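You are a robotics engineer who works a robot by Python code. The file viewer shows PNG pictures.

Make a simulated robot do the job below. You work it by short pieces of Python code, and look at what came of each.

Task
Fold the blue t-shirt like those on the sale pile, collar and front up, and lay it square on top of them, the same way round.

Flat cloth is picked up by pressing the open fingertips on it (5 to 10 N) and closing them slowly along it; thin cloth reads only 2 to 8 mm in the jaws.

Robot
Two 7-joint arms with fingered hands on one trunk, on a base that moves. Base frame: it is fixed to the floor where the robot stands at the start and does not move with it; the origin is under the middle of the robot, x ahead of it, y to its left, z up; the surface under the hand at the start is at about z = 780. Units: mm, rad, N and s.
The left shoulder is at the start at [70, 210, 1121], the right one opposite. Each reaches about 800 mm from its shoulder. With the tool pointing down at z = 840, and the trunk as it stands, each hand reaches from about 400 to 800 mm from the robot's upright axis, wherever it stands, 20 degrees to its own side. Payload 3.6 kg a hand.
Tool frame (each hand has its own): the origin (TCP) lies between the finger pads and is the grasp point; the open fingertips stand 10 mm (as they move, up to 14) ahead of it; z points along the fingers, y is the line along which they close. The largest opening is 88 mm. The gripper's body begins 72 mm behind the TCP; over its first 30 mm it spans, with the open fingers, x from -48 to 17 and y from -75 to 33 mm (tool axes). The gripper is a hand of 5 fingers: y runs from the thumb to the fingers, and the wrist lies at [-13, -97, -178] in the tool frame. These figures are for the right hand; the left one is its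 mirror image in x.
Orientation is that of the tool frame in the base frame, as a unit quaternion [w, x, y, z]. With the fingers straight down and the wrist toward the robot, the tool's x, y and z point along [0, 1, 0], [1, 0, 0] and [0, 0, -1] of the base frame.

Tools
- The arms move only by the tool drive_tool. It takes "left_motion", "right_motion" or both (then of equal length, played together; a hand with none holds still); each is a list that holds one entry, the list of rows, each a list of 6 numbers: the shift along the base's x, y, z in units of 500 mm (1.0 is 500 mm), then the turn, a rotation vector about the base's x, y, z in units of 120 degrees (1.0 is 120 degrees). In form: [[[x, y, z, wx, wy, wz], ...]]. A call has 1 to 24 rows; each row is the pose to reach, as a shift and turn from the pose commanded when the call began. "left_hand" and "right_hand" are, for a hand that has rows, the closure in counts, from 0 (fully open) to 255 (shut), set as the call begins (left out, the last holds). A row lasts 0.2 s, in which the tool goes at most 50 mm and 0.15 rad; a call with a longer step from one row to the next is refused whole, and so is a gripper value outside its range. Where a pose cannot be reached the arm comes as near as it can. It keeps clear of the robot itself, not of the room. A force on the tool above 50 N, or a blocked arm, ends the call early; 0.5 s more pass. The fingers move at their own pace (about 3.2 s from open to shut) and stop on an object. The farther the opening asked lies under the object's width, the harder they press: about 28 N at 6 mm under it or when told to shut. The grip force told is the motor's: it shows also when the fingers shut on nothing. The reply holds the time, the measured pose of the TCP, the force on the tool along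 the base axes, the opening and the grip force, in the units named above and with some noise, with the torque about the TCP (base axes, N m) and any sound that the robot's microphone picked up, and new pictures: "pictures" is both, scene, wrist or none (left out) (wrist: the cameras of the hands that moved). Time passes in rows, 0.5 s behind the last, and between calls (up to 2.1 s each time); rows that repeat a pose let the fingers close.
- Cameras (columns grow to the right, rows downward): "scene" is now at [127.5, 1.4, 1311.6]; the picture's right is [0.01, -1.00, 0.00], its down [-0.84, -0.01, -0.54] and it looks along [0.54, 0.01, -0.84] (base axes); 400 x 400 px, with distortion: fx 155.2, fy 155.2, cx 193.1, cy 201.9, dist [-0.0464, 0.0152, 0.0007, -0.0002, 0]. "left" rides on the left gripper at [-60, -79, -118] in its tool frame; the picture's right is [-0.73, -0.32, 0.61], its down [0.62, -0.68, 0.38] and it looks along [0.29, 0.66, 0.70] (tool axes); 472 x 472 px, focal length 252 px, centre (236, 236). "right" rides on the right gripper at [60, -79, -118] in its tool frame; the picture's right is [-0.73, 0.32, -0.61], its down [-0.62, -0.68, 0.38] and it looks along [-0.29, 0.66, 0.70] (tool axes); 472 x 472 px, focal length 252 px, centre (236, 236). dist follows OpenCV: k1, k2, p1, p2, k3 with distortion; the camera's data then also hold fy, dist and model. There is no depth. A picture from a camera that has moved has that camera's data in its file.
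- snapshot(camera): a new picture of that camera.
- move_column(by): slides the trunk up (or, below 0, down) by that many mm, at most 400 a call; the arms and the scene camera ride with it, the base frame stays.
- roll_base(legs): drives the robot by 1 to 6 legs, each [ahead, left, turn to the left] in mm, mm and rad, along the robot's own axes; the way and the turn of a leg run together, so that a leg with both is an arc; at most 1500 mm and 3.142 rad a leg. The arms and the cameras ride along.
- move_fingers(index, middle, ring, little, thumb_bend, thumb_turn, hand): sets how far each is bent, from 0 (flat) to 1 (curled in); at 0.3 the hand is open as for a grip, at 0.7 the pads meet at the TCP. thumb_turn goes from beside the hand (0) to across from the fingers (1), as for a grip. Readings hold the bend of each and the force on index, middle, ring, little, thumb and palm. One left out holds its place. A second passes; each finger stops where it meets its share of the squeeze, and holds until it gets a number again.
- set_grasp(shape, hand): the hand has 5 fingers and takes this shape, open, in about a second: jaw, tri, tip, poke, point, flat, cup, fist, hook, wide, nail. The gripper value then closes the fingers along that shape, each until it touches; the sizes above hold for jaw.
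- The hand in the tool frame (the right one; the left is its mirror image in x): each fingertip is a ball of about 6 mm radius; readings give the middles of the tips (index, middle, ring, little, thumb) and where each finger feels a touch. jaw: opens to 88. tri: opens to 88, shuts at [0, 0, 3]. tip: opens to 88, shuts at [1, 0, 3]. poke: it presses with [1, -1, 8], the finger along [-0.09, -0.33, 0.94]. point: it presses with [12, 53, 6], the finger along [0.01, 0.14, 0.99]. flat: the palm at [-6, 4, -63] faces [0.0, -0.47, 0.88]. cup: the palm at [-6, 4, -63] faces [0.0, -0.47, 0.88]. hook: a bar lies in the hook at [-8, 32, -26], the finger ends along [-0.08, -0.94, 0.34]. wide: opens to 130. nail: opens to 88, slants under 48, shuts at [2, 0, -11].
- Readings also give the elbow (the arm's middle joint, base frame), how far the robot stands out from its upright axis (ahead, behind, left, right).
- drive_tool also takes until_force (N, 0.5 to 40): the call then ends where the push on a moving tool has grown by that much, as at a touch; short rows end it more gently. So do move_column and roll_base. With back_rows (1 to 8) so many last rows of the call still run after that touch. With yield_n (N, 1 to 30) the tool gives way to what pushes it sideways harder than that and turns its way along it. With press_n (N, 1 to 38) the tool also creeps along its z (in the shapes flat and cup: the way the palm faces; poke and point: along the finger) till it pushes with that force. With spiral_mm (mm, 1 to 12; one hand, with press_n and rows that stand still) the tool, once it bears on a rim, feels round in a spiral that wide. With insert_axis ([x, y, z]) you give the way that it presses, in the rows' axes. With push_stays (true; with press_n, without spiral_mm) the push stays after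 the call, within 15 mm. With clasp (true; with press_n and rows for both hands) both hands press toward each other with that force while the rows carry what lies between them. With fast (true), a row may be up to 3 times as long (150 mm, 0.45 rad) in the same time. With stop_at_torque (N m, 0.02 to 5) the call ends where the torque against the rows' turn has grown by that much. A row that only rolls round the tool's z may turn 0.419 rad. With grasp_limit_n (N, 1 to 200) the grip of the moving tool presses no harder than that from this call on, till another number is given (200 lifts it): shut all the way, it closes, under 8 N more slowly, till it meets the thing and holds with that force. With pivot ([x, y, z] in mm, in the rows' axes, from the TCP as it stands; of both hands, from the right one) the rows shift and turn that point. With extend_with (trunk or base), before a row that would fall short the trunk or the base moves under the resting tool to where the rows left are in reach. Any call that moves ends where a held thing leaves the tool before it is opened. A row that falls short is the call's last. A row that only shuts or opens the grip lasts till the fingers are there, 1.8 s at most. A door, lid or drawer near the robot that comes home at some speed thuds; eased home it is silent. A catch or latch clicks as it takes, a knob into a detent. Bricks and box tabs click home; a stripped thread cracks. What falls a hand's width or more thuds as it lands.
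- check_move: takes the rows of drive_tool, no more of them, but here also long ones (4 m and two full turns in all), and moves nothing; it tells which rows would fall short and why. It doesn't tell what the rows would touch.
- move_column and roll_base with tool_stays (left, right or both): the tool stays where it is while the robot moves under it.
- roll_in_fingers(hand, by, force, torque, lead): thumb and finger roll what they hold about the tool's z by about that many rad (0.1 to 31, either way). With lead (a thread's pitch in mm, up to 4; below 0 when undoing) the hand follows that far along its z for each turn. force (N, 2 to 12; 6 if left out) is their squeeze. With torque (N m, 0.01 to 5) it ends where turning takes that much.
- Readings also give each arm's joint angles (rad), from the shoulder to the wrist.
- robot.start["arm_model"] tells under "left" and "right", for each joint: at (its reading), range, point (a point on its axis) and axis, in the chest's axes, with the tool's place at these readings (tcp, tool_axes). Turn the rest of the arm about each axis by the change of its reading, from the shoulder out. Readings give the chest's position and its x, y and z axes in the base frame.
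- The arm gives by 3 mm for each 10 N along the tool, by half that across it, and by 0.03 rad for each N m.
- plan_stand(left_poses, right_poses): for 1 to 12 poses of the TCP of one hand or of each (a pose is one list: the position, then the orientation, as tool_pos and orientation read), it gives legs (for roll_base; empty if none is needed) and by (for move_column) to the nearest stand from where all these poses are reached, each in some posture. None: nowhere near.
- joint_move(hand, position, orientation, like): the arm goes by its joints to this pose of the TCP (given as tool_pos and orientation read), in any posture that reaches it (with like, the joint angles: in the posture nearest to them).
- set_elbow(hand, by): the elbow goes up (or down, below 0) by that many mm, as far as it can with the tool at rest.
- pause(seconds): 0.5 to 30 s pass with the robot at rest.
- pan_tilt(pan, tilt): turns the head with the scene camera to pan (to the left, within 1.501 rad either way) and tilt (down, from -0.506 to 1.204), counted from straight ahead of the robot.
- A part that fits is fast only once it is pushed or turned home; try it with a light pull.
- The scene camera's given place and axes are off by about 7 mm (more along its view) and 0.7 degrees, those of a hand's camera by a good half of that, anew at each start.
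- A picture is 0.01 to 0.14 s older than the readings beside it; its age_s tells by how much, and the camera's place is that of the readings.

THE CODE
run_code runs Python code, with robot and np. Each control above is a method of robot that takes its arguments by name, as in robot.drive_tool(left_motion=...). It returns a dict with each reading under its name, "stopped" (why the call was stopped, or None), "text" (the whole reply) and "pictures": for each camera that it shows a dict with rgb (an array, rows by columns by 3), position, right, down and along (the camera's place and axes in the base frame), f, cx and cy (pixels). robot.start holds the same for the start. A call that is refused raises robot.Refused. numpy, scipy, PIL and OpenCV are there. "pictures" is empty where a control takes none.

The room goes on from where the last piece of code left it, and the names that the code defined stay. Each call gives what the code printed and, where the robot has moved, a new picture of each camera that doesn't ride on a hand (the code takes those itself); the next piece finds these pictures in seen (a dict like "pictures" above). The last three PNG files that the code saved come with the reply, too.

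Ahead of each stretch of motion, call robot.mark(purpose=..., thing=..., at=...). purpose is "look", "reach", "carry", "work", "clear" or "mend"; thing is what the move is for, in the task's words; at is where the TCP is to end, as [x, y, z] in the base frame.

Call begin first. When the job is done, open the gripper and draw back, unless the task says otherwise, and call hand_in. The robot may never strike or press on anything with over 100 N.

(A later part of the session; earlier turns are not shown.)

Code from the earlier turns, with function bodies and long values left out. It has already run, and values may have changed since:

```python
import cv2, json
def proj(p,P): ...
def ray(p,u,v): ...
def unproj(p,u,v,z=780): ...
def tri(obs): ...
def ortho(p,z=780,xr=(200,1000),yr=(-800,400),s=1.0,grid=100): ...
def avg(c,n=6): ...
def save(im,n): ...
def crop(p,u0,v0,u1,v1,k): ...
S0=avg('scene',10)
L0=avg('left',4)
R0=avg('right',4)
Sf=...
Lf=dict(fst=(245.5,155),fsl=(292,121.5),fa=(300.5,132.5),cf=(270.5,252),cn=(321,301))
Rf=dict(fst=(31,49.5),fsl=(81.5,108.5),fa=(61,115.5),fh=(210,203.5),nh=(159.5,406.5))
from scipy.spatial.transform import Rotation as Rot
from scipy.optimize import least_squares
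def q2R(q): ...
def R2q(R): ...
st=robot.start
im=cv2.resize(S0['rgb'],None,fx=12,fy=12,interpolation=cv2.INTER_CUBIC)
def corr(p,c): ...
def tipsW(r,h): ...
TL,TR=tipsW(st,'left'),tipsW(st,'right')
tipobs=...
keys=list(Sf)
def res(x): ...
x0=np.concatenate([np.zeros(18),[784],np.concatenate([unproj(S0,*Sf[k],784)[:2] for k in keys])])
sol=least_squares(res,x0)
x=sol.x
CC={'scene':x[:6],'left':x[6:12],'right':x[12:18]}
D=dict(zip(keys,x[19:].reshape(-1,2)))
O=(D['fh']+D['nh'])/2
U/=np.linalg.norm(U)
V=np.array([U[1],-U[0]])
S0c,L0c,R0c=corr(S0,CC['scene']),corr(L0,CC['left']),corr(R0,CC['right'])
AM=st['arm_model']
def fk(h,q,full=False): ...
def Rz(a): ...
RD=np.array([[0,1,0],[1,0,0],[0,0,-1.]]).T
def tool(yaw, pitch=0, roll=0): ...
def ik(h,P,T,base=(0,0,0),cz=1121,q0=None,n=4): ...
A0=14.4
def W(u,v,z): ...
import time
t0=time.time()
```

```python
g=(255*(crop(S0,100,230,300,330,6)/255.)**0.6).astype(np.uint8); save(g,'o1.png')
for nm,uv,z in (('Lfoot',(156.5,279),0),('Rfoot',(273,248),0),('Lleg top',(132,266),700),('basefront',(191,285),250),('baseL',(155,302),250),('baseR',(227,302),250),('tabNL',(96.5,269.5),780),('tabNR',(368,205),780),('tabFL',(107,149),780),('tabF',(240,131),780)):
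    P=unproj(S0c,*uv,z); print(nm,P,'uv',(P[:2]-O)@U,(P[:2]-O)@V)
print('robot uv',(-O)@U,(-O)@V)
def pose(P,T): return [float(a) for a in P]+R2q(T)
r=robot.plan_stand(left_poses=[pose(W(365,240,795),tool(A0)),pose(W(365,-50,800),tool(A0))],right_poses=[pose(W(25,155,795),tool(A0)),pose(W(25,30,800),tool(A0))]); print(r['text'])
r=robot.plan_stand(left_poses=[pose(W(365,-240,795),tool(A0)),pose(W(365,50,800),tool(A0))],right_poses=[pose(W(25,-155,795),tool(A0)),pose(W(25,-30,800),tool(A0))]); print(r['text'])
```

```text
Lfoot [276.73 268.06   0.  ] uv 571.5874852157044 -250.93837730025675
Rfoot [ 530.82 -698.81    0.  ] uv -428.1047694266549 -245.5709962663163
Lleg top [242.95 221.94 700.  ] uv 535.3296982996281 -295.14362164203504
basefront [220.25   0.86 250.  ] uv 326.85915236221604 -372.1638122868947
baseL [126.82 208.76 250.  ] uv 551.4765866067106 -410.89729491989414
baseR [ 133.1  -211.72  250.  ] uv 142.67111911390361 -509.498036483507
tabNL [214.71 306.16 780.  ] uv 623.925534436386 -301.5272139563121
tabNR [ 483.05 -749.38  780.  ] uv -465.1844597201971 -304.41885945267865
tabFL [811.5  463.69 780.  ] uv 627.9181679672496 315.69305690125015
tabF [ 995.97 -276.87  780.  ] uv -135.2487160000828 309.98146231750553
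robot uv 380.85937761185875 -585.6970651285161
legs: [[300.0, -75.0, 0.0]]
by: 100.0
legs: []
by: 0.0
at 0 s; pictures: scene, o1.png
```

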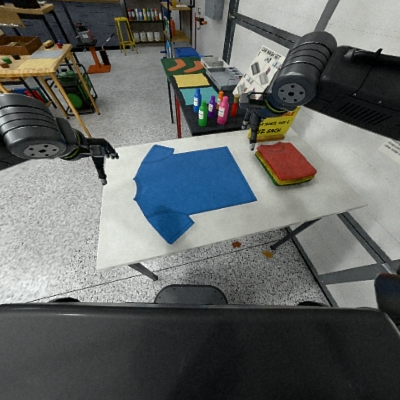

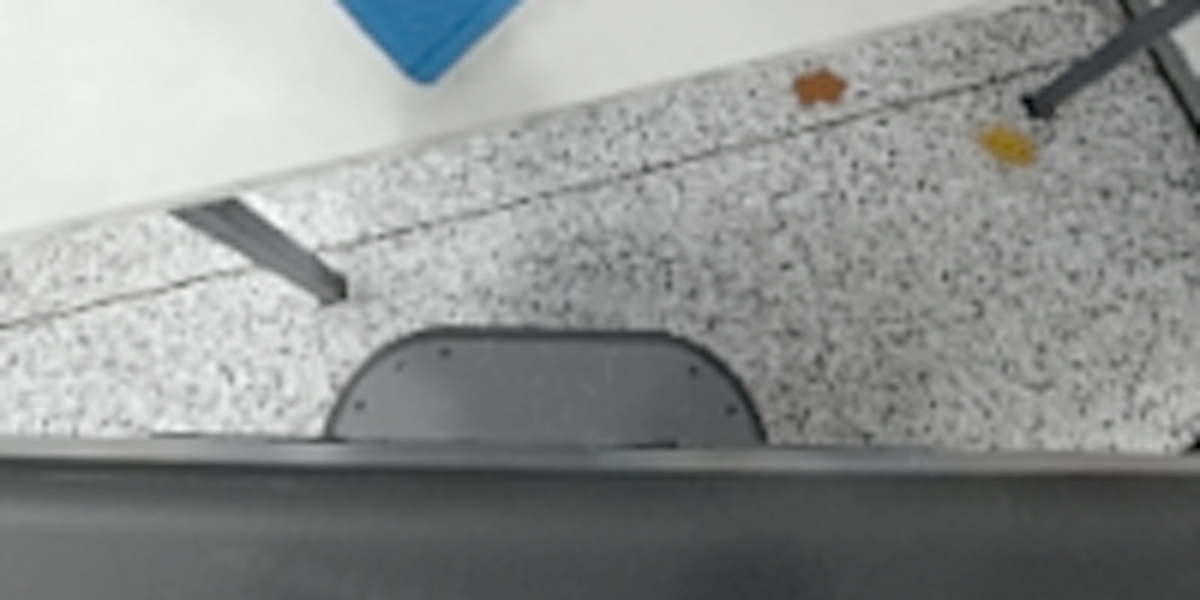

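```python
from scipy.spatial.transform import Slerp
last=dict(st)
def cur(h): return np.array(last[h+'_tool_pos'],float), q2R(last[h+'_orientation'])
CMD={h:cur(h) for h in ('left','right')}
def rows_for(h,poses):
    P0,R0_=CMD[h]
    return [[[float(a) for a in (*((np.asarray(P)-P0)/500),*(Rot.from_matrix(R@R0_.T).as_rotvec()/np.radians(120)))] for P,R in poses]]
def uvz(P): return np.array([(np.asarray(P)[:2]-O)@U,(np.asarray(P)[:2]-O)@V,P[2]])
def show(r,hands=('left','right')):
    print('t',r.get('t'),'stopped',r['stopped'])
    for h in hands:
        if h+'_tool_pos' in r:
            print(h,'uvz',uvz(r[h+'_tool_pos']),'F',r[h+'_ft_force'],'gap',r[h+'_finger_gap'],'grip',r[h+'_gripper_force'],'ff',r[h+'_finger forces'])
def go(L=None,R=None,resync=False,quiet=False,**kw):
    global last
    a={}
    if L is not None: a['left_motion']=rows_for('left',L)
    if R is not None: a['right_motion']=rows_for('right',R)
    r=robot.drive_tool(**a,**kw); last={**last,**r}
    for h,ps in (('left',L),('right',R)):
        if ps is None: continue
        P,T=cur(h)
        if r['stopped'] or resync or 'press_n' in kw or np.linalg.norm(P-ps[-1][0])>5:
            F=np.array(r[h+'_ft_force']); Pc=np.array(ps[-1][0],float)
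            if 'press_n' in kw and not r['stopped']: Pc[2]=P[2]-0.3*F[2]; CMD[h]=(Pc,ps[-1][1])
            else: CMD[h]=(P-np.array([0,0,0.3*F[2]]),T)
        else: CMD[h]=(np.array(ps[-1][0],float),ps[-1][1])
    if not quiet: show(r)
    return r
def chk(L=None,R=None):
    a={}
    if L is not None: a['left_motion']=rows_for('left',L)
    if R is not None: a['right_motion']=rows_for('right',R)
    print(robot.check_move(**a)['text'])
def ease(n):
    t=np.arange(1,n+1)/n; return 0.5*t+0.5*(3*t*t-2*t**3)
def bez(pts,t):
    pts=[np.asarray(p,float) for p in pts]
    while len(pts)>1: pts=[a*(1-t)+b*t for a,b in zip(pts,pts[1:])]
    return pts[0]
def path(h,ctrl,T,n,start=None,rfrac=1.0):
    P0,R0_=start or CMD[h]; sl=Slerp([0,1],Rot.from_matrix([R0_,T]))
    tt=np.linspace(0,1,200); C=np.array([bez([P0]+list(ctrl),t) for t in tt]); s=np.r_[0,np.cumsum(np.linalg.norm(np.diff(C,axis=0),axis=1))]+tt*1e-6; s/=s[-1]
    return [(bez([P0]+list(ctrl),np.interp(e,s,tt)),sl(min(1,e/rfrac)).as_matrix()) for e in ease(n)]
def steps(h,ps):
    a=[CMD[h]]+ps
    return max(np.linalg.norm(p[0]-q[0]) for p,q in zip(a,a[1:])), max(np.linalg.norm(Rot.from_matrix(p[1]@q[1].T).as_rotvec()) for p,q in zip(a,a[1:]))
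T0=tool(A0)
chk(L=[(W(370,-245,840),T0),(W(370,-245,795),T0),(W(370,-170,890),T0),(W(370,-93,930),T0),(W(370,46,810),T0),(W(370,80,860),T0)],
    R=[(W(22,-152,840),T0),(W(22,-152,795),T0),(W(22,-115,825),T0),(W(22,-93,840),T0),(W(22,-49,810),T0),(W(22,-15,860),T0)])
```

```text
left hand would fall short: row 1, 2, 3 (row 1: joint 4, 6 at its end (1 is at the shoulder); short by 168.0 mm and 0.157 rad; another posture of the arm reaches the last pose; with extend_with the robot looks for a place from which the rows are in reach)
left fingertips at the last pose, as now bent (base frame): [[695.0, 162.0, 859.0], [693.0, 176.0, 858.0], [689.0, 190.0, 861.0], [684.0, 202.0, 877.0], [598.0, 142.0, 860.0]]
right fingertips at the last pose, as now bent (base frame): [[687.0, -189.0, 859.0], [692.0, -202.0, 858.0], [695.0, -216.0, 861.0], [696.0, -229.0, 877.0], [593.0, -218.0, 859.0]]
at 0 s; pictures: scene
```

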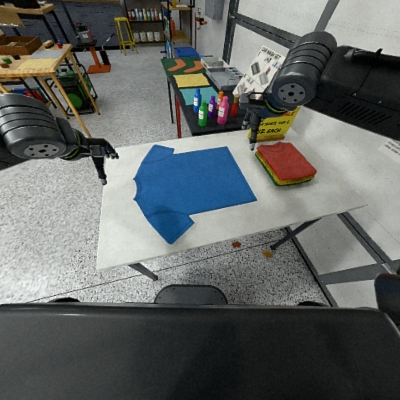

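```python
def basenow():
    b=last['robot x, y, heading']; return np.array([b[0],b[1],0.]),np.degrees(b[2])
def equiv(ps,stand):
    # poses as they would lie relative to the robot, were it at stand=(u,v,heading deg)
    b,hd=basenow(); s=W(stand[0],stand[1],0); M=Rz(hd-stand[2])
    return [(b+M@(np.asarray(P)-s),M@T) for P,T in ps]
def chk2(stand,L=None,R=None):
    a={}
    if L is not None: a['left_motion']=rows_for('left',equiv(L,stand))
    if R is not None: a['right_motion']=rows_for('right',equiv(R,stand))
    print(stand,[l for l in robot.check_move(**a)['text'].split('\n') if 'fingertips' not in l])
Ln=[(W(370,-245,840),T0),(W(370,-245,795),T0),(W(370,-200,860),T0),(W(370,-93,930),T0),(W(370,46,810),T0),(W(370,80,860),T0)]
Rn=[(W(22,-152,840),T0),(W(22,-152,795),T0),(W(22,-115,825),T0),(W(22,-93,840),T0),(W(22,-49,810),T0),(W(22,-15,860),T0)]
for s in ((200,-610,A0),(200,-640,A0),(200,-660,A0),(160,-630,A0),(240,-650,A0)): chk2(s,Ln,Rn)
mir=lambda ps:[(W(uvz(P)[0],-uvz(P)[1],P[2]),T) for P,T in ps]
for s in ((200,-500,A0),(200,-480,A0),(200,-460,A0),(240,-480,A0)): chk2(s,mir(Ln),mir(Rn))
```

```text
(200, -610, 14.4) ['left hand would fall short: row 1, 2 (row 1: joint 4 at its end (1 is at the shoulder); short by 102.0 mm and 0.0 rad; another posture of the arm reaches the last pose; with extend_with the robot looks for a place from which the rows are in reach)']
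(200, -640, 14.4) ['every row is in reach']
(200, -660, 14.4) ['every row is in reach']
(160, -630, 14.4) ['every row is in reach']
(240, -650, 14.4) ['every row is in reach']
(200, -500, 14.4) ['every row is in reach']
(200, -480, 14.4) ['every row is in reach']
(200, -460, 14.4) ['left hand would fall short: row 6 (row 6: joint 4, 6 at its end (1 is at the shoulder); short by 14.0 mm and 0.0 rad; the last pose is in reach with the trunk moved by 50.0 mm; with extend_with the robot looks for a place from which the rows are in reach)']
(240, -480, 14.4) ['every row is in reach']
at 0 s; pictures: scene
```

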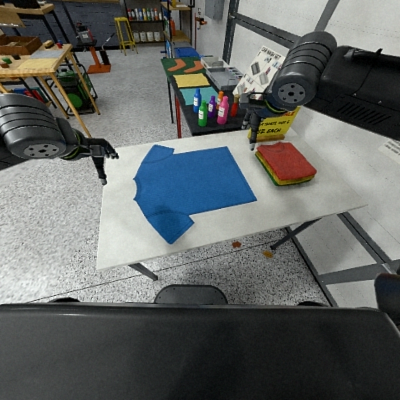

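```python
def leg_to(stand):
    b,hd=basenow(); d=Rz(-hd)@(W(stand[0],stand[1],0)-b); th=np.radians(stand[2]-hd)
    d=Rz(-np.degrees(th)/2)@d/(np.sinc(th/2/np.pi))
    return [float(d[0]),float(d[1]),float(th)]
def sync(r):
    global last
    last={**last,**r}
    for h in ('left','right'): CMD[h]=cur(h)
def basep():
    b,hd=basenow(); print('base uv',uvz(b)[:2],'heading',hd,'chest',last['chest position'])
lg=leg_to((200,-655,A0)); print(lg)
robot.mark(purpose='reach',thing='blue t-shirt, near sleeve and hem corner',at=[float(a) for a in W(370,-245,795)])
r=robot.roll_base(legs=[lg]); sync(r); show(r); basep()
def cam(c,n=4): return corr(avg(c,n),CC[c])
def orthoUV(p,z=785,ur=(-350,560),vr=(-330,330),s=1.3,grid=50,marks=()):
    vs=np.arange(vr[1],vr[0],-1/s); us=np.arange(ur[1],ur[0],-1/s)
    Vv,Uu=np.meshgrid(vs,us,indexing='ij')
    XY=O+Uu[...,None]*U+Vv[...,None]*V
    uv=proj(p,np.concatenate([XY,np.full(Uu.shape+(1,),z)],-1)); uv=np.clip(np.nan_to_num(uv,nan=-10),-10,2000)
    im=cv2.remap(np.ascontiguousarray(p['rgb']).astype(np.uint8),(uv[...,0]-0.5).astype(np.float32),(uv[...,1]-0.5).astype(np.float32),cv2.INTER_CUBIC)
    if grid:
        for x in range(int(np.ceil(vr[0]/grid))*grid,vr[1],grid):
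            r=int((vr[1]-x)*s); im[r:r+1,::4]=(255,0,255); cv2.putText(im,str(x),(2,r-2),0,0.4,(255,0,255),1)
        for y in range(int(np.ceil(ur[0]/grid))*grid,ur[1],grid):
            c=int((ur[1]-y)*s); im[::4,c:c+1]=(255,0,255); cv2.putText(im,str(y),(c+2,12),0,0.4,(255,0,255),1)
    for u,v in marks: cv2.circle(im,(int((ur[1]-u)*s),int((vr[1]-v)*s)),3,(255,255,0),-1)
    return im
MK=[((D[k]-O)@U,(D[k]-O)@V) for k in keys]
S1=cam('scene',8); L1=cam('left'); R1=cam('right')
save(orthoUV(S1,z=789,marks=MK),'o1.png'); save(orthoUV(L1,z=789,marks=MK),'o2.png'); save(orthoUV(R1,z=789,marks=MK),'o3.png')
```

```text
[-45.26216225617036, -187.79049593860557, 0.2553274122871835]
t 2.3 stopped None
left uvz [ 437.38 -209.89 1002.7 ] F [-0.6, -1.1, 0.3] gap 87.7 grip 0.1 ff [0.1, 0.0, 0.0, 0.0, 0.0, 0.0]
right uvz [  47.14 -116.92 1050.2 ] F [0.5, 0.4, -0.5] gap 87.7 grip 0.0 ff [0.0, 0.0, 0.0, 0.0, 0.0, 0.0]
base uv [ 205.56 -656.06] heading 14.667719555349075 chest [-17.7, -188.9, 1121.2]
at 2 s; pictures: scene, o1.png, o2.png, o3.png
```

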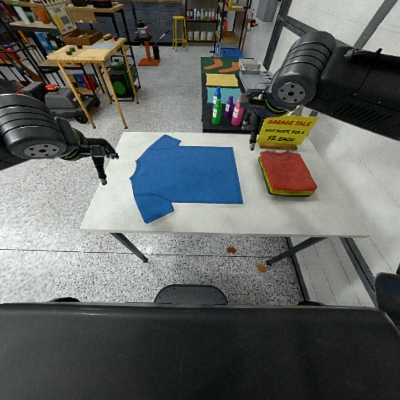

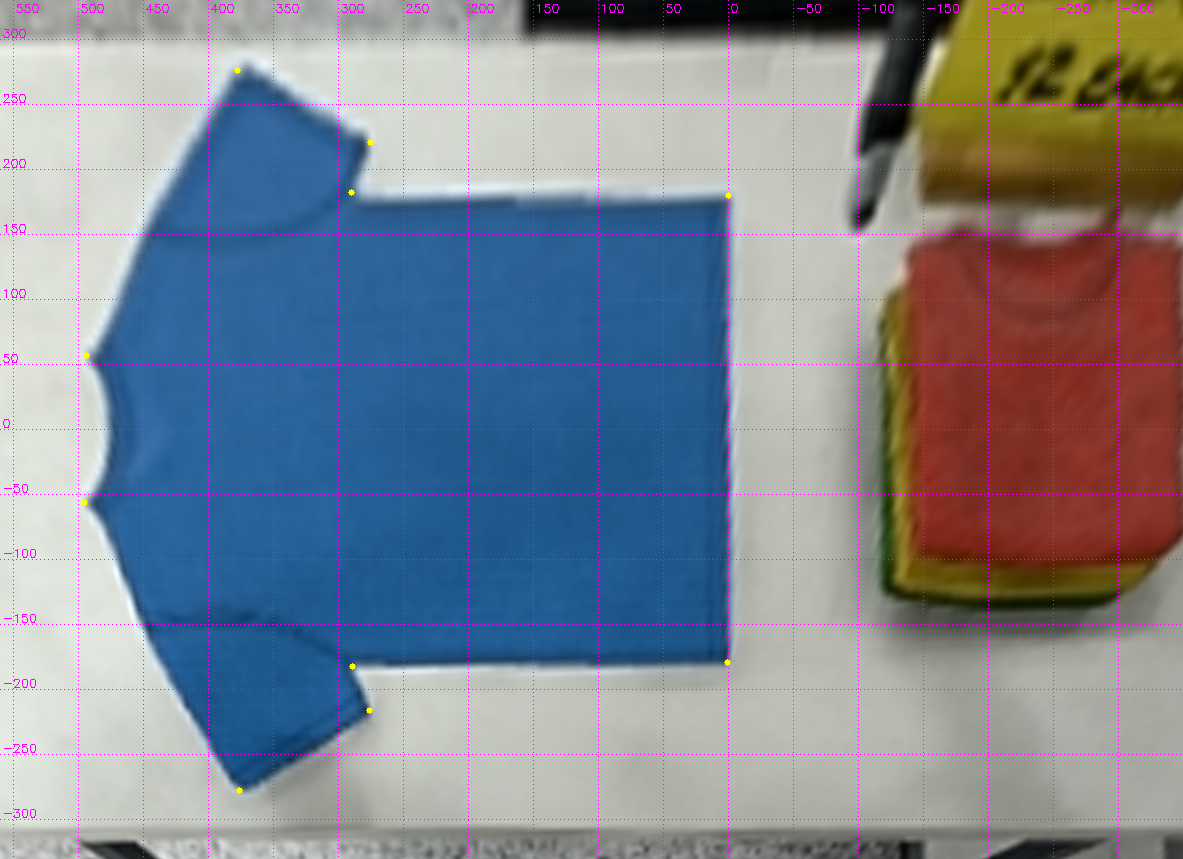

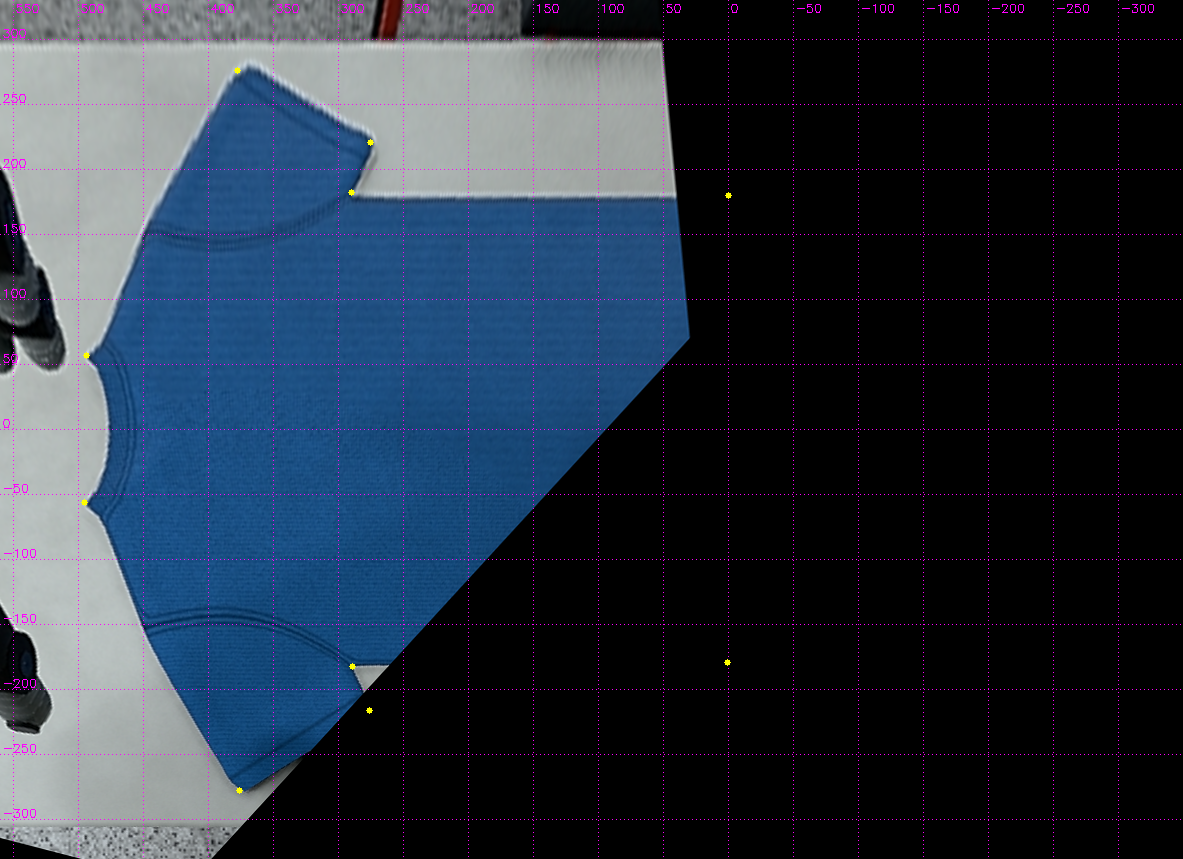

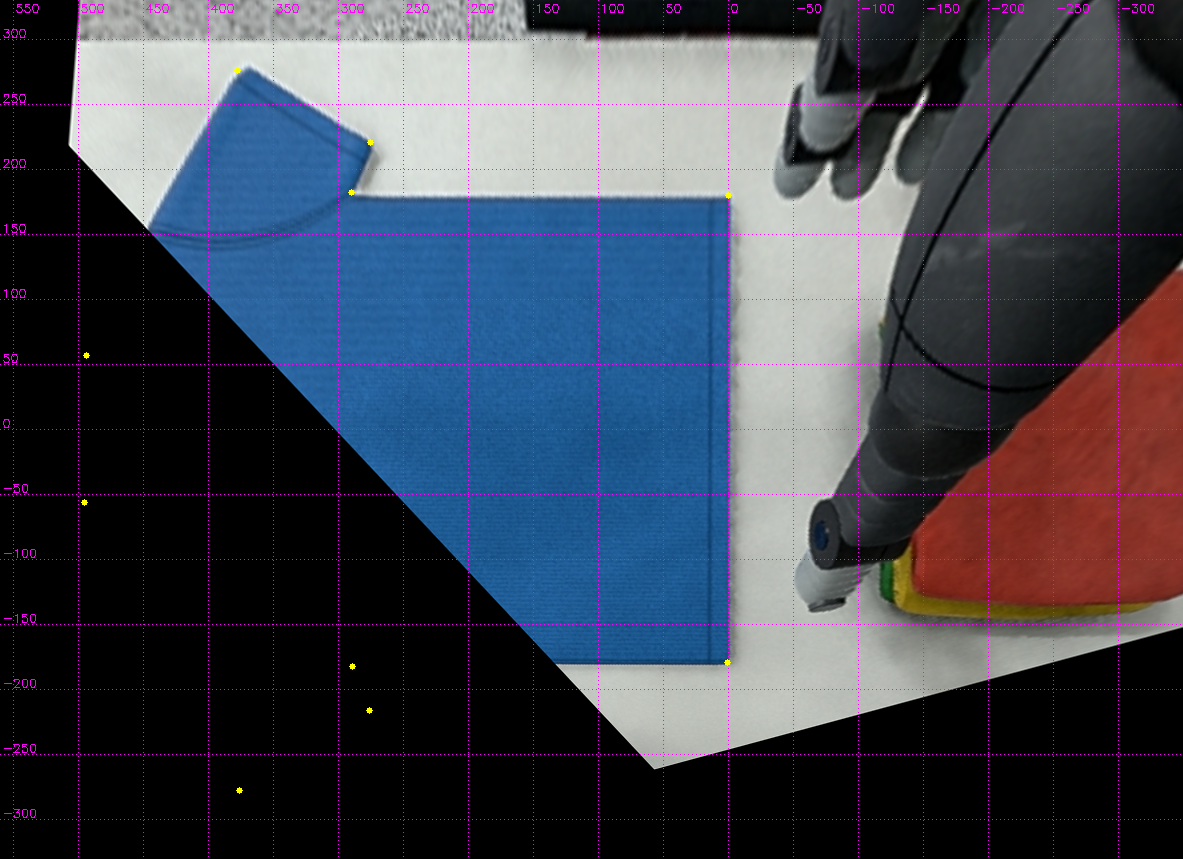

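```python
PL=W(371,-243,830); PR=W(22,-149,830)
L=path('left',[PL+[0,0,60],PL],T0,9); R=path('right',[PR+[0,0,60],PR],T0,9)
print(steps('left',L),steps('right',R))
r=go(L,R,left_hand=145,right_hand=145)
print(r['left_fingertips'],r['right_fingertips'],r['left_joint angles'],r['right_joint angles'],r['chest position'])
L2=cam('left',2);R2=cam('right',2)
def big(p,k=2): return cv2.resize(p['rgb'],None,fx=k,fy=k,interpolation=cv2.INTER_CUBIC)
save(np.hstack([big(L2),big(R2)]),'o1.png')
def tipmarks(h): return [tuple(uvz(t)[:2]) for t in tipsW(last,h)[[0,1,2,4]]]
save(np.hstack([orthoUV(L2,z=789,ur=(250,450),vr=(-310,-130),s=4,grid=20,marks=tipmarks('left')),orthoUV(R2,z=789,ur=(-40,160),vr=(-220,-40),s=4,grid=20,marks=tipmarks('right'))]),'o2.png')
```

```text
(np.float64(26.33963361528544), np.float64(0.0013671686049863629)) (np.float64(31.08246639490855), np.float64(0.00102781293528197))
t 5.4 stopped None
left uvz [ 370.15 -244.    831.  ] F [0.2, -0.6, 0.8] gap 37.4 grip 0.0 ff [0.0, 0.1, 0.1, 0.0, 0.1, 0.0]
right uvz [  21.75 -150.29  830.3 ] F [0.0, 0.2, -0.5] gap 37.8 grip 0.1 ff [0.1, 0.1, 0.0, 0.0, 0.0, 0.0]
[[-5.4, 24.9, 3.7], [9.2, 25.5, 3.3], [23.3, 26.0, -0.3], [35.4, 26.5, -9.8], [-0.9, -26.3, 2.9]] [[4.5, 24.5, 3.6], [-9.2, 25.1, 2.4], [-23.2, 24.7, -0.6], [-35.4, 27.1, -9.5], [0.0, -26.3, 2.7]] [1.454, 1.005, -1.915, 2.416, 0.522, -1.312, 1.628] [1.593, 0.923, -1.986, 2.093, 0.679, -1.077, 1.503] [-17.7, -189.7, 1121.0]
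at 5 s; pictures: scene, o1.png, o2.png
```

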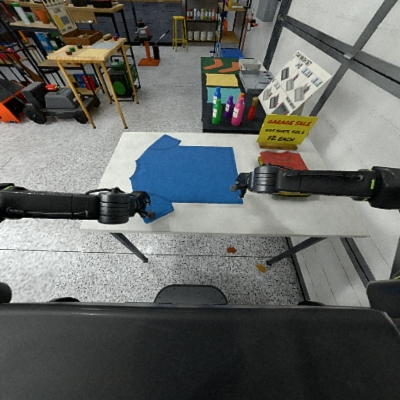

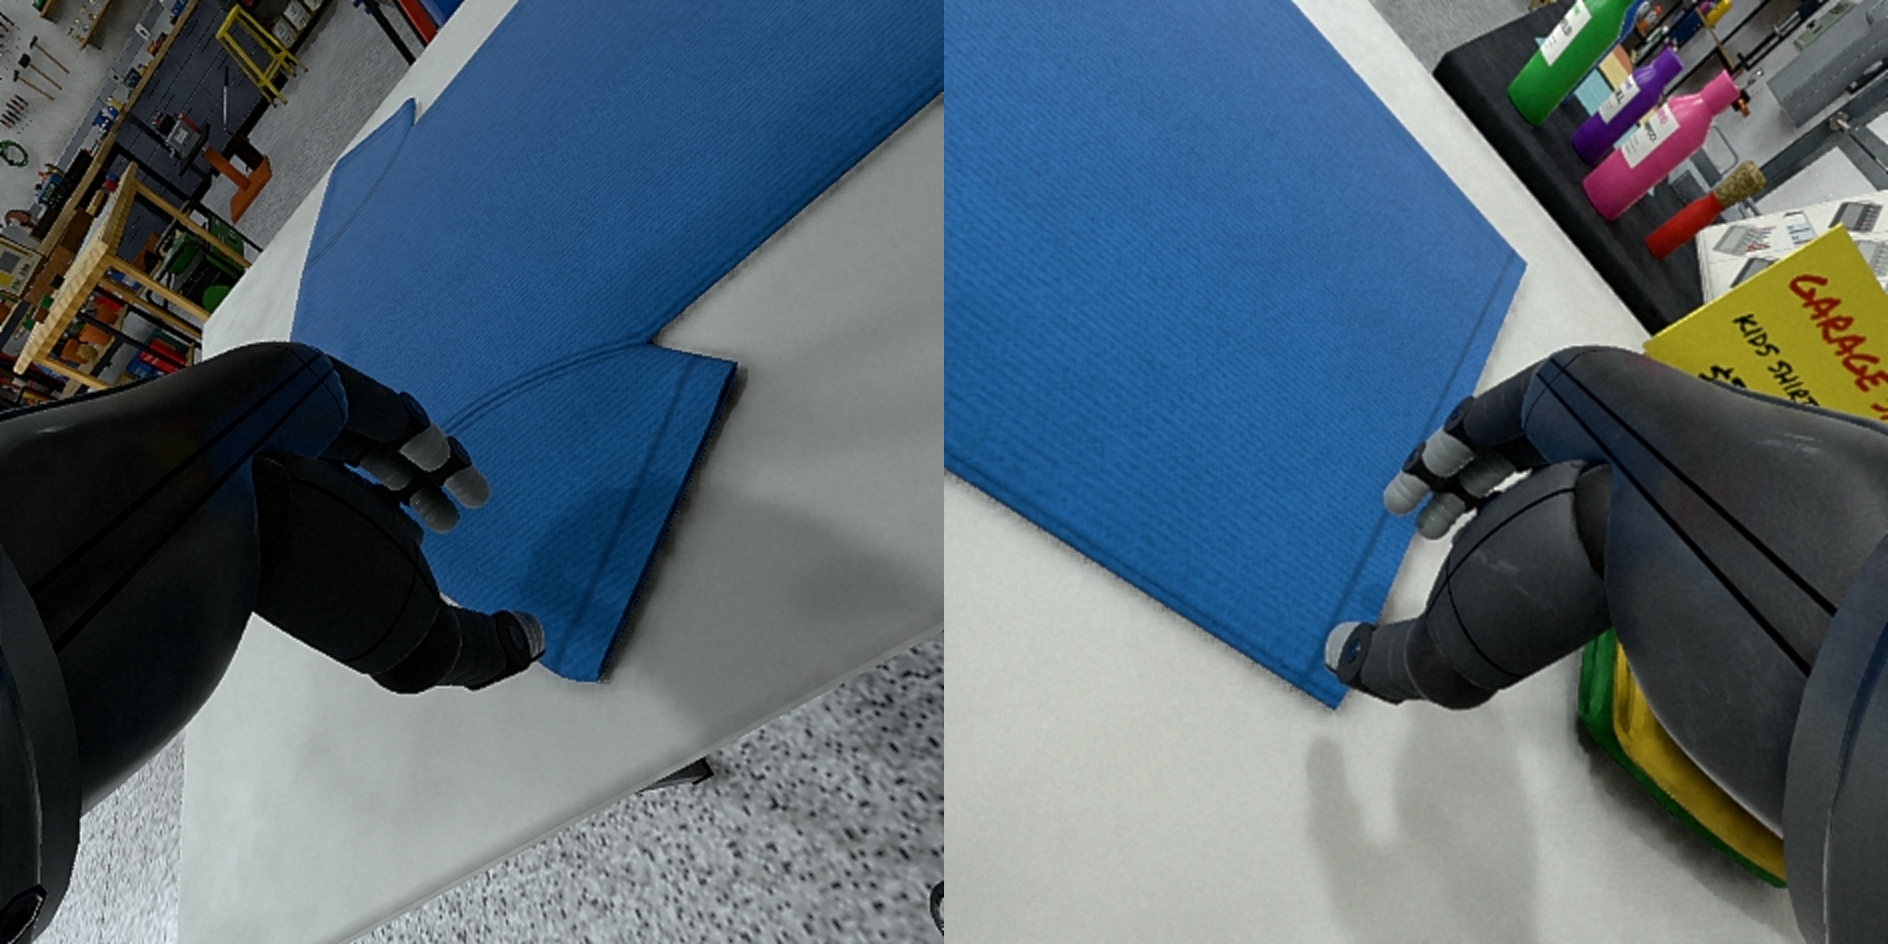

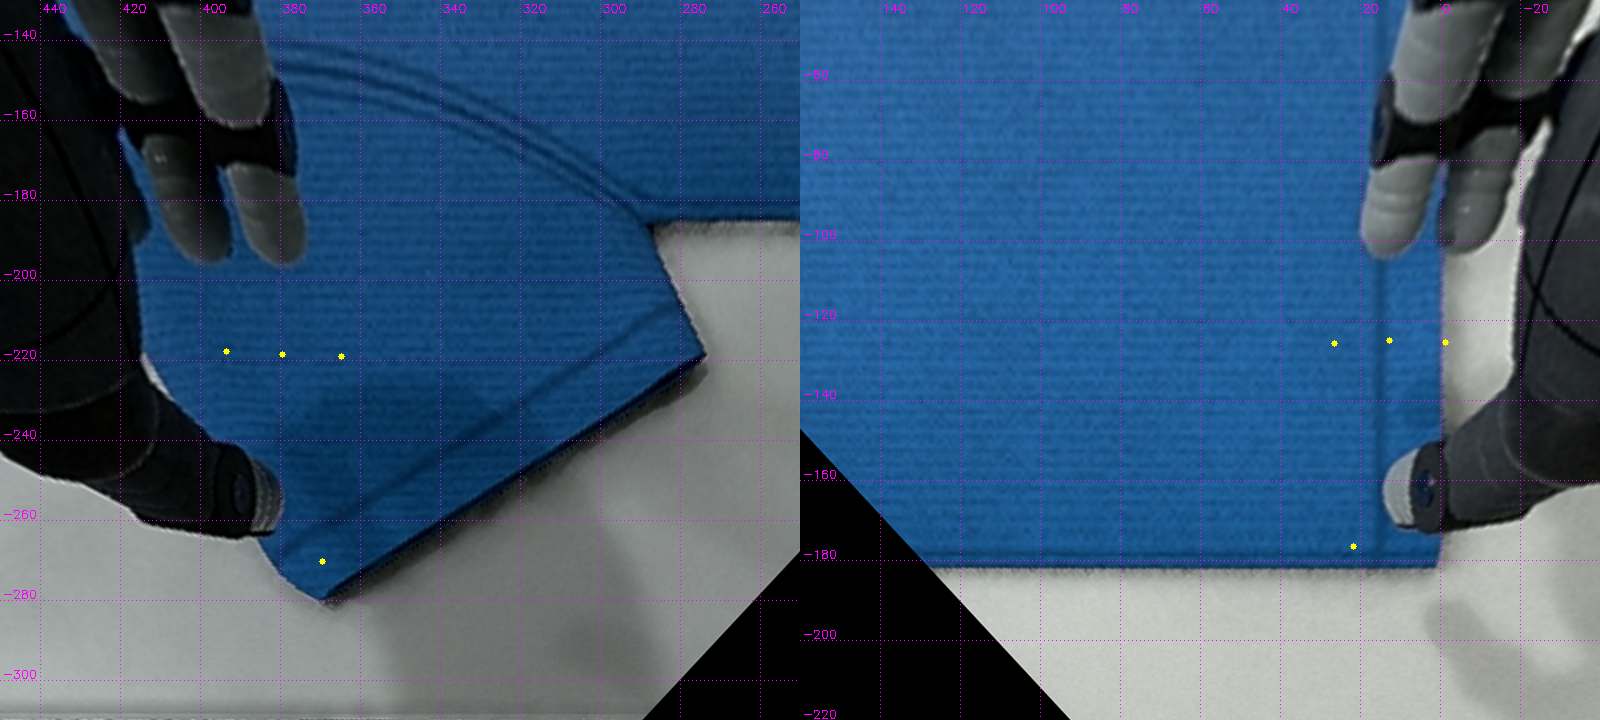

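```python
PL=W(370,-240,803); PR=W(24,-145.5,803)
L=path('left',[PL],T0,3)+[(PL,T0)]*6; R=path('right',[PR],T0,3)+[(PR,T0)]*6
r=go(L[:3],R[:3],quiet=True)
r=go(L[3:],R[3:],press_n=7)
print(r['text'])
L2=cam('left',2);R2=cam('right',2)
save(np.hstack([big(L2),big(R2)]),'o1.png')
```

```text
t 8.0 stopped None
left uvz [ 369.26 -241.34  798.7 ] F [0.2, -0.5, 0.6] gap 37.4 grip 0.0 ff [0.1, 0.1, 0.0, 0.0, 0.0, 0.1]
right uvz [  23.65 -146.81  791.3 ] F [0.4, 1.0, 3.6] gap 38.1 grip 0.1 ff [0.1, 0.0, 0.1, 0.0, 0.0, 0.0]
t: 8.0
left_tool_pos: [336.4, 74.5, 798.7]
left_orientation: [-0.001, 0.613, 0.79, -0.001]
left_ft_force: [0.2, -0.5, 0.6]
left_mean force: [-0.14, -0.6, 1.31]
left_wrist_torque: [0.07, 0.06, 0.03]
left_finger_gap: 37.4
left_gripper_force: 0.0
left_shape: jaw
left_bend: [0.53, 0.53, 0.52, 0.52, 0.54, 1.0]
left_finger forces: [0.1, 0.1, 0.0, 0.0, 0.0, 0.1]
left_fingertips: [[-5.4, 24.9, 3.7], [9.2, 25.5, 3.3], [23.3, 26.0, -0.3], [35.4, 26.5, -9.8], [-0.9, -26.3, 2.9]]
left_joint angles: [1.398, 0.969, -1.969, 2.349, 0.426, -1.269, 1.672]
left_elbow: [117.0, 310.0, 1077.0]
right_tool_pos: [514.0, -236.7, 791.3]
right_orientation: [0.001, 0.612, 0.791, 0.001]
right_ft_force: [0.4, 1.0, 3.6]
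right_mean force: [0.22, 0.82, 0.63]
right_wrist_torque: [-0.14, -0.06, -0.07]
right_finger_gap: 38.1
right_gripper_force: 0.1
right_shape: jaw
right_bend: [0.53, 0.53, 0.53, 0.52, 0.54, 1.0]
right_finger forces: [0.1, 0.0, 0.1, 0.0, 0.0, 0.0]
right_fingertips: [[5.0, 24.7, 3.3], [-9.2, 25.1, 2.4], [-23.2, 24.7, -0.6], [-35.4, 27.1, -9.5], [0.0, -26.3, 2.7]]
right_joint angles: [1.494, 0.881, -1.995, 2.019, 0.579, -1.033, 1.55]
right_elbow: [364.0, -533.0, 1093.0]
left joints allow a turn about the tool's z of: [1.047, -0.175]
right joints allow a turn about the tool's z of: [2.094, -0.698]
trunk travel left (down, up): [-657.0, 283.0]
robot x, y, heading: [-24.5, -187.3, 0.256]
stands out: [560.0, 270.0, 520.0, 500.0]
chest position: [-17.9, -189.6, 1121.2]
chest axes: [[0.9665, 0.2566, -0.0023], [-0.2566, 0.9665, -0.0001], [0.0022, 0.0007, 1.0]]
head pan, tilt: [0.012, 0.998]
at 8 s; pictures: scene, o1.png
```

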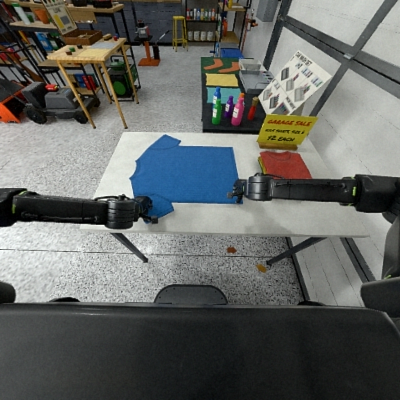

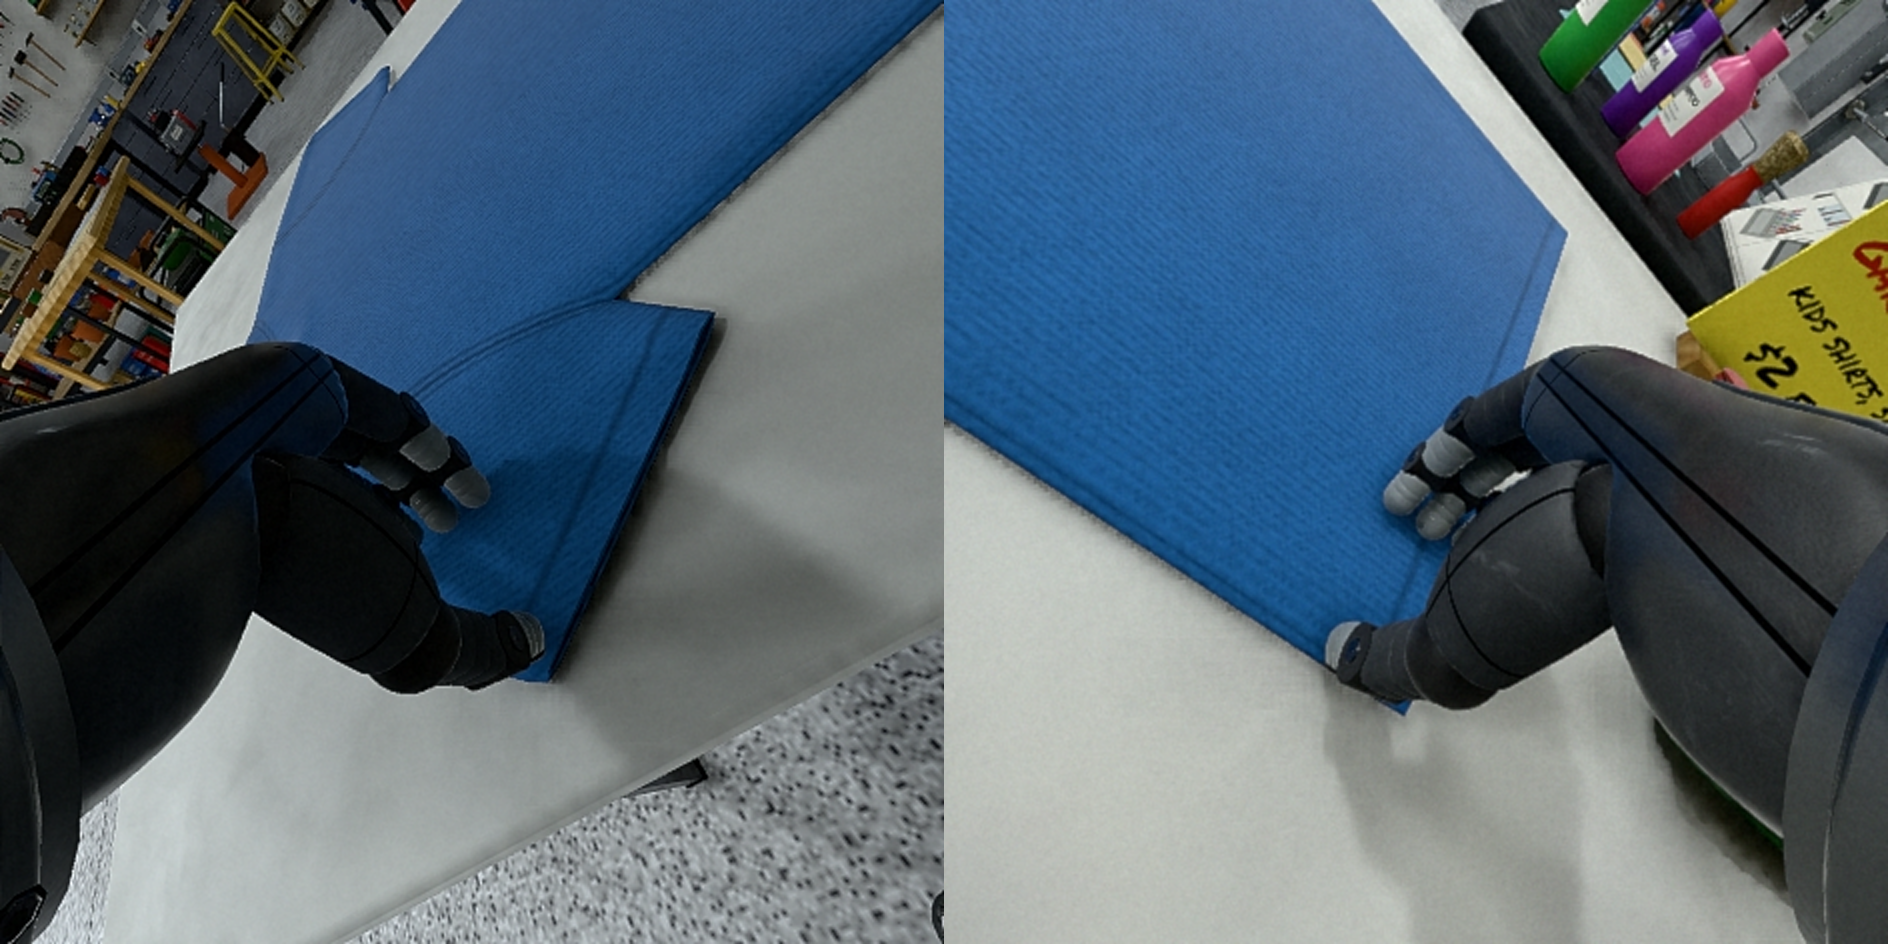

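```python
PL=W(370,-240,793.5); PR=CMD['right'][0].copy()
r=go([(PL,T0)]*5,[(PR,T0)]*5,press_n=7)
print(r['left_mean force'],r['right_mean force'],r['left_fingertips'],r['right_fingertips'],r['left_wrist_torque'],r['right_wrist_torque'])
print([l for l in r['text'].split('\n') if 'touch' in l])
```

```text
t 9.5 stopped None
left uvz [ 369.19 -241.05  791.2 ] F [-0.3, 0.3, 8.2] gap 38.1 grip 0.1 ff [0.1, 0.1, 0.1, 0.0, 0.1, 0.0]
right uvz [  23.67 -146.5   791.4 ] F [-0.3, 0.4, 6.5] gap 37.4 grip 0.1 ff [0.0, 0.0, 0.0, 0.0, 0.0, 0.0]
[-0.51, 0.0, 6.87] [-0.38, 0.5, 6.85] [[-5.4, 24.9, 3.7], [9.2, 25.5, 3.3], [23.3, 26.0, -0.3], [35.4, 26.5, -9.8], [0.4, -25.4, 2.7]] [[5.0, 24.7, 3.3], [-9.2, 25.1, 2.4], [-23.2, 24.7, -0.6], [-35.4, 27.1, -9.5], [0.0, -26.3, 2.7]] [0.06, -0.12, 0.04] [-0.09, -0.17, -0.06]
[]
at 10 s; pictures: scene
```

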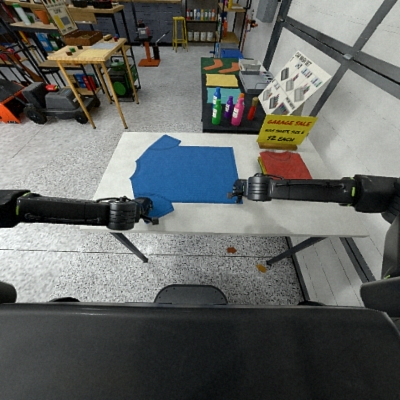

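```python
robot.mark(purpose='work',thing='blue t-shirt: pinch the near sleeve and hem corner',at=[float(a) for a in W(370,-224,791)])
T1=tool(A0,1.3); V3=np.array([*V,0]); U3=np.array([*U,0]); Z3=np.array([0,0,1.])
def closerows(h,d,T,n=6,hold=3):
    P0=CMD[h][0]; return [(P0+d*min(1,(i+1)/n),T) for i in range(n+hold)]
r=go(closerows('left',V3*16,T1),closerows('right',V3*16,T1),left_hand=255,right_hand=255,press_n=7)
print(r['left_fingertips'],r['right_fingertips'],r['left_wrist_torque'],r['right_wrist_torque'])
print([l for l in r['text'].split('\n') if 'touch' in l])
L2=cam('left',2);R2=cam('right',2)
save(np.hstack([big(L2),big(R2)]),'o1.png')
```

```text
t 12.1 stopped None
left uvz [ 369.18 -225.36  792.2 ] F [-1.2, -0.8, 5.9] gap 0.0 grip 27.9 ff [0.1, 0.0, 0.1, 0.1, 0.0, 0.0]
right uvz [  23.74 -131.09  791.7 ] F [-0.3, 1.4, 6.6] gap 0.0 grip 28.5 ff [0.0, 0.1, 0.0, 0.0, 0.0, 0.1]
[[-6.1, 2.1, 3.2], [8.8, 0.9, 4.1], [23.0, -1.0, 1.2], [36.1, -0.8, -11.3], [-0.1, -7.4, 3.0]] [[5.4, 1.8, 3.6], [-9.0, 1.7, 3.2], [-22.6, -2.4, 0.3], [-36.2, -0.5, -11.0], [0.1, -7.7, 2.4]] [-0.03, -0.02, 0.01] [-0.16, 0.09, -0.06]
[]
at 12 s; pictures: scene, o1.png
```

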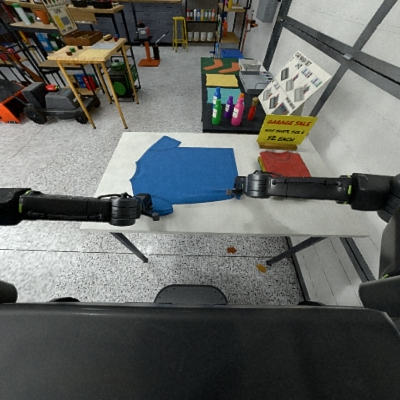

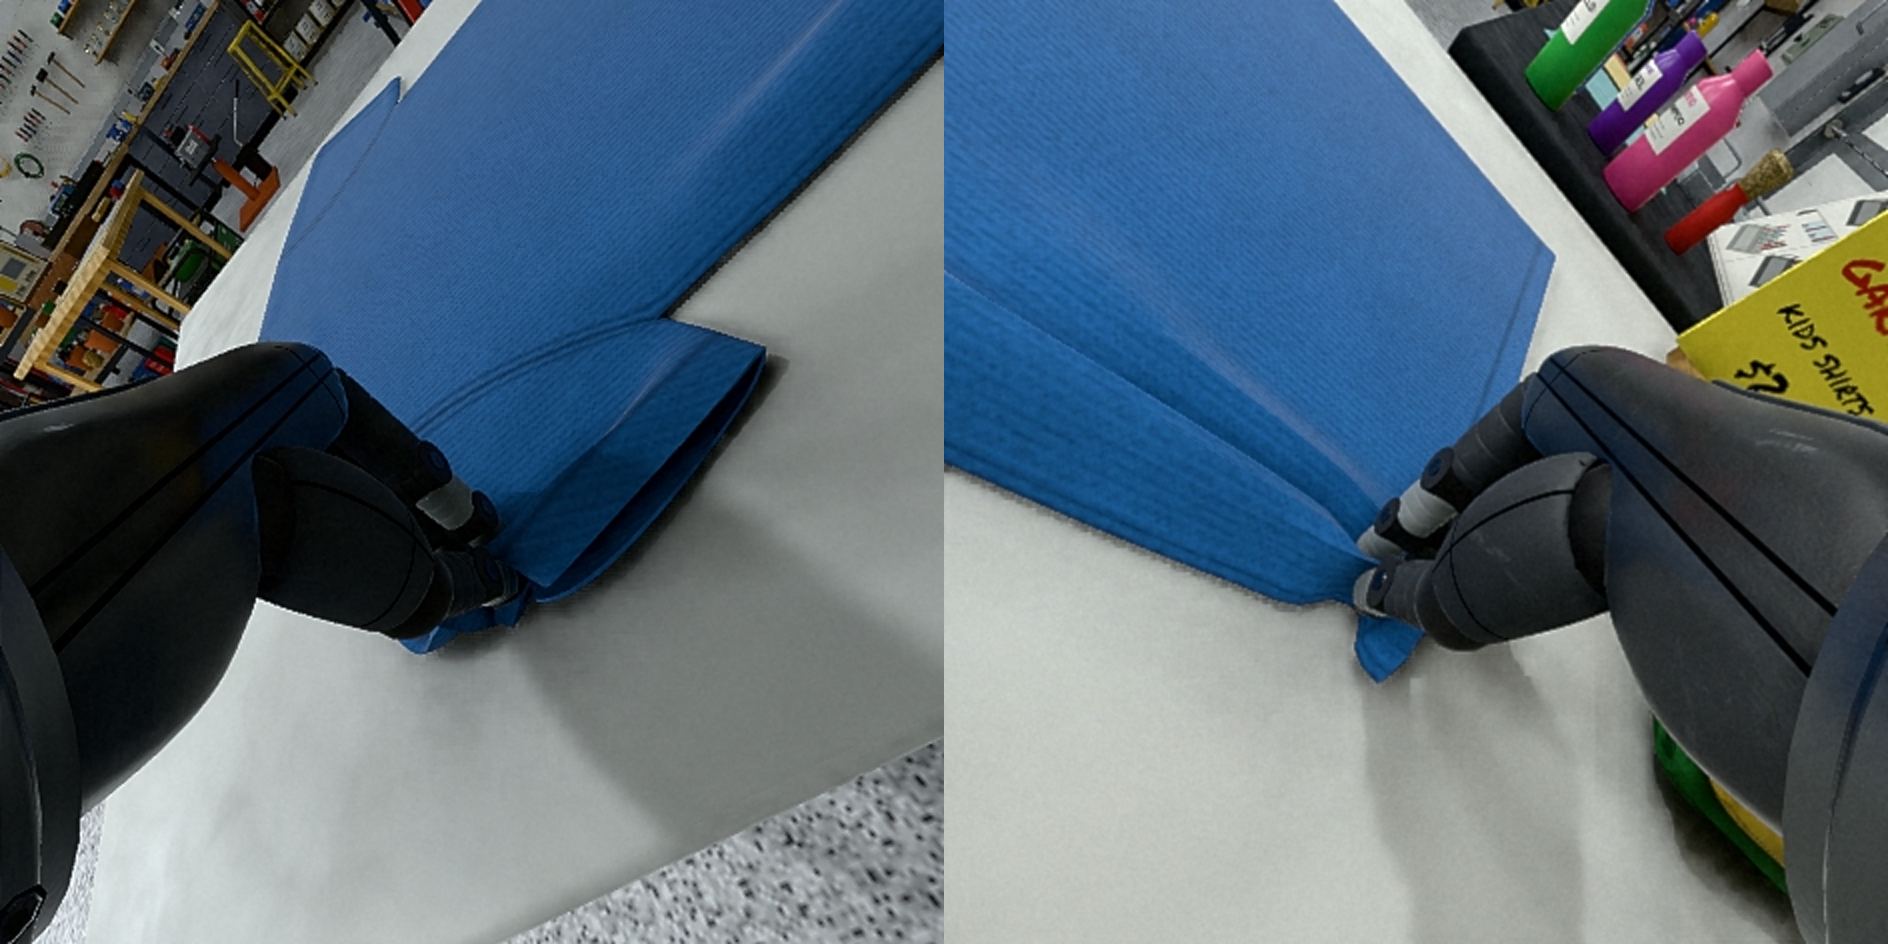

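```python
def arc(Pa,Pb,peak,fr,e=1.5):
    # superellipse from Pa to Pb; fr in 0..1
    out=[]
    for f in fr:
        th=np.pi*f; x=-np.sign(np.cos(th))*abs(np.cos(th))**(2/e); y=abs(np.sin(th))**(2/e)
        P=Pa+(Pb-Pa)*(x+1)/2; P=P+np.array([0,0,peak*y]); out.append(P)
    return out
aL,aR=W(370,-224,793),W(24,-129.5,793)
bL,bR=W(370,31,808),W(24,-60,808)
fr=np.cumsum([.03,.045,.055,.06,.06,.06,.06,.06,.065,.065,.065,.065,.065,.06,.06,.055,.04,.03]); fr/=fr[-1]; print(fr)
pl=arc(aL,bL,118,fr,1.6); pr=arc(aR,bR,32,fr,1.9)
print(np.array([uvz(p) for p in pl]).round(), np.array([uvz(p) for p in pr]).round())
robot.mark(purpose='work',thing='blue t-shirt: fold the near side over the back',at=[float(a) for a in bL])
r=go([(p,T1) for p in pl[:7]],[(p,T1) for p in pr[:7]])
L2=cam('left',2);R2=cam('right',2);S2=cam('scene',6)
save(np.hstack([big(L2),big(R2)]),'o1.png'); save(crop(S2,100,115,280,245,7),'o2.png')
```

```text
[0.03 0.07 0.13 0.19 0.25 0.31 0.37 0.43 0.49 0.56 0.62 0.69 0.75 0.81
 0.88 0.93 0.97 1.  ]
[[ 370. -223.  799.]
 [ 370. -220.  812.]
 [ 370. -211.  831.]
 [ 370. -197.  852.]
 [ 370. -179.  872.]
 [ 370. -159.  890.]
 [ 370. -137.  904.]
 [ 370. -116.  914.]
 [ 370.  -97.  918.]
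 [ 370.  -81.  917.]
 [ 370.  -58.  910.]
 [ 370.  -34.  897.]
 [ 370.  -12.  880.]
 [ 370.    5.  862.]
 [ 370.   19.  843.]
 [ 370.   27.  825.]
 [ 370.   30.  814.]
 [ 370.   31.  808.]] [[  24. -129.  796.]
 [  24. -128.  800.]
 [  24. -126.  806.]
 [  24. -123.  812.]
 [  24. -119.  818.]
 [  24. -114.  823.]
 [  24. -108.  827.]
 [  24. -102.  830.]
 [  24.  -95.  832.]
 [  24.  -89.  833.]
 [  24.  -82.  833.]
 [  24.  -76.  831.]
 [  24.  -70.  828.]
 [  24.  -66.  824.]
 [  24.  -63.  819.]
 [  24.  -61.  814.]
 [  24.  -60.  811.]
 [  24.  -60.  808.]]
t 14.1 stopped None
left uvz [ 369.14 -138.02  904.3 ] F [-0.6, -0.1, 0.1] gap 0.0 grip 28.1 ff [0.1, 0.0, 0.1, 0.1, 0.0, 0.0]
right uvz [  23.93 -109.36  826.2 ] F [-0.1, 1.3, -0.6] gap 0.0 grip 27.7 ff [0.0, 0.0, 0.0, 0.0, 0.0, 0.1]
at 14 s; pictures: scene, o1.png, o2.png
```

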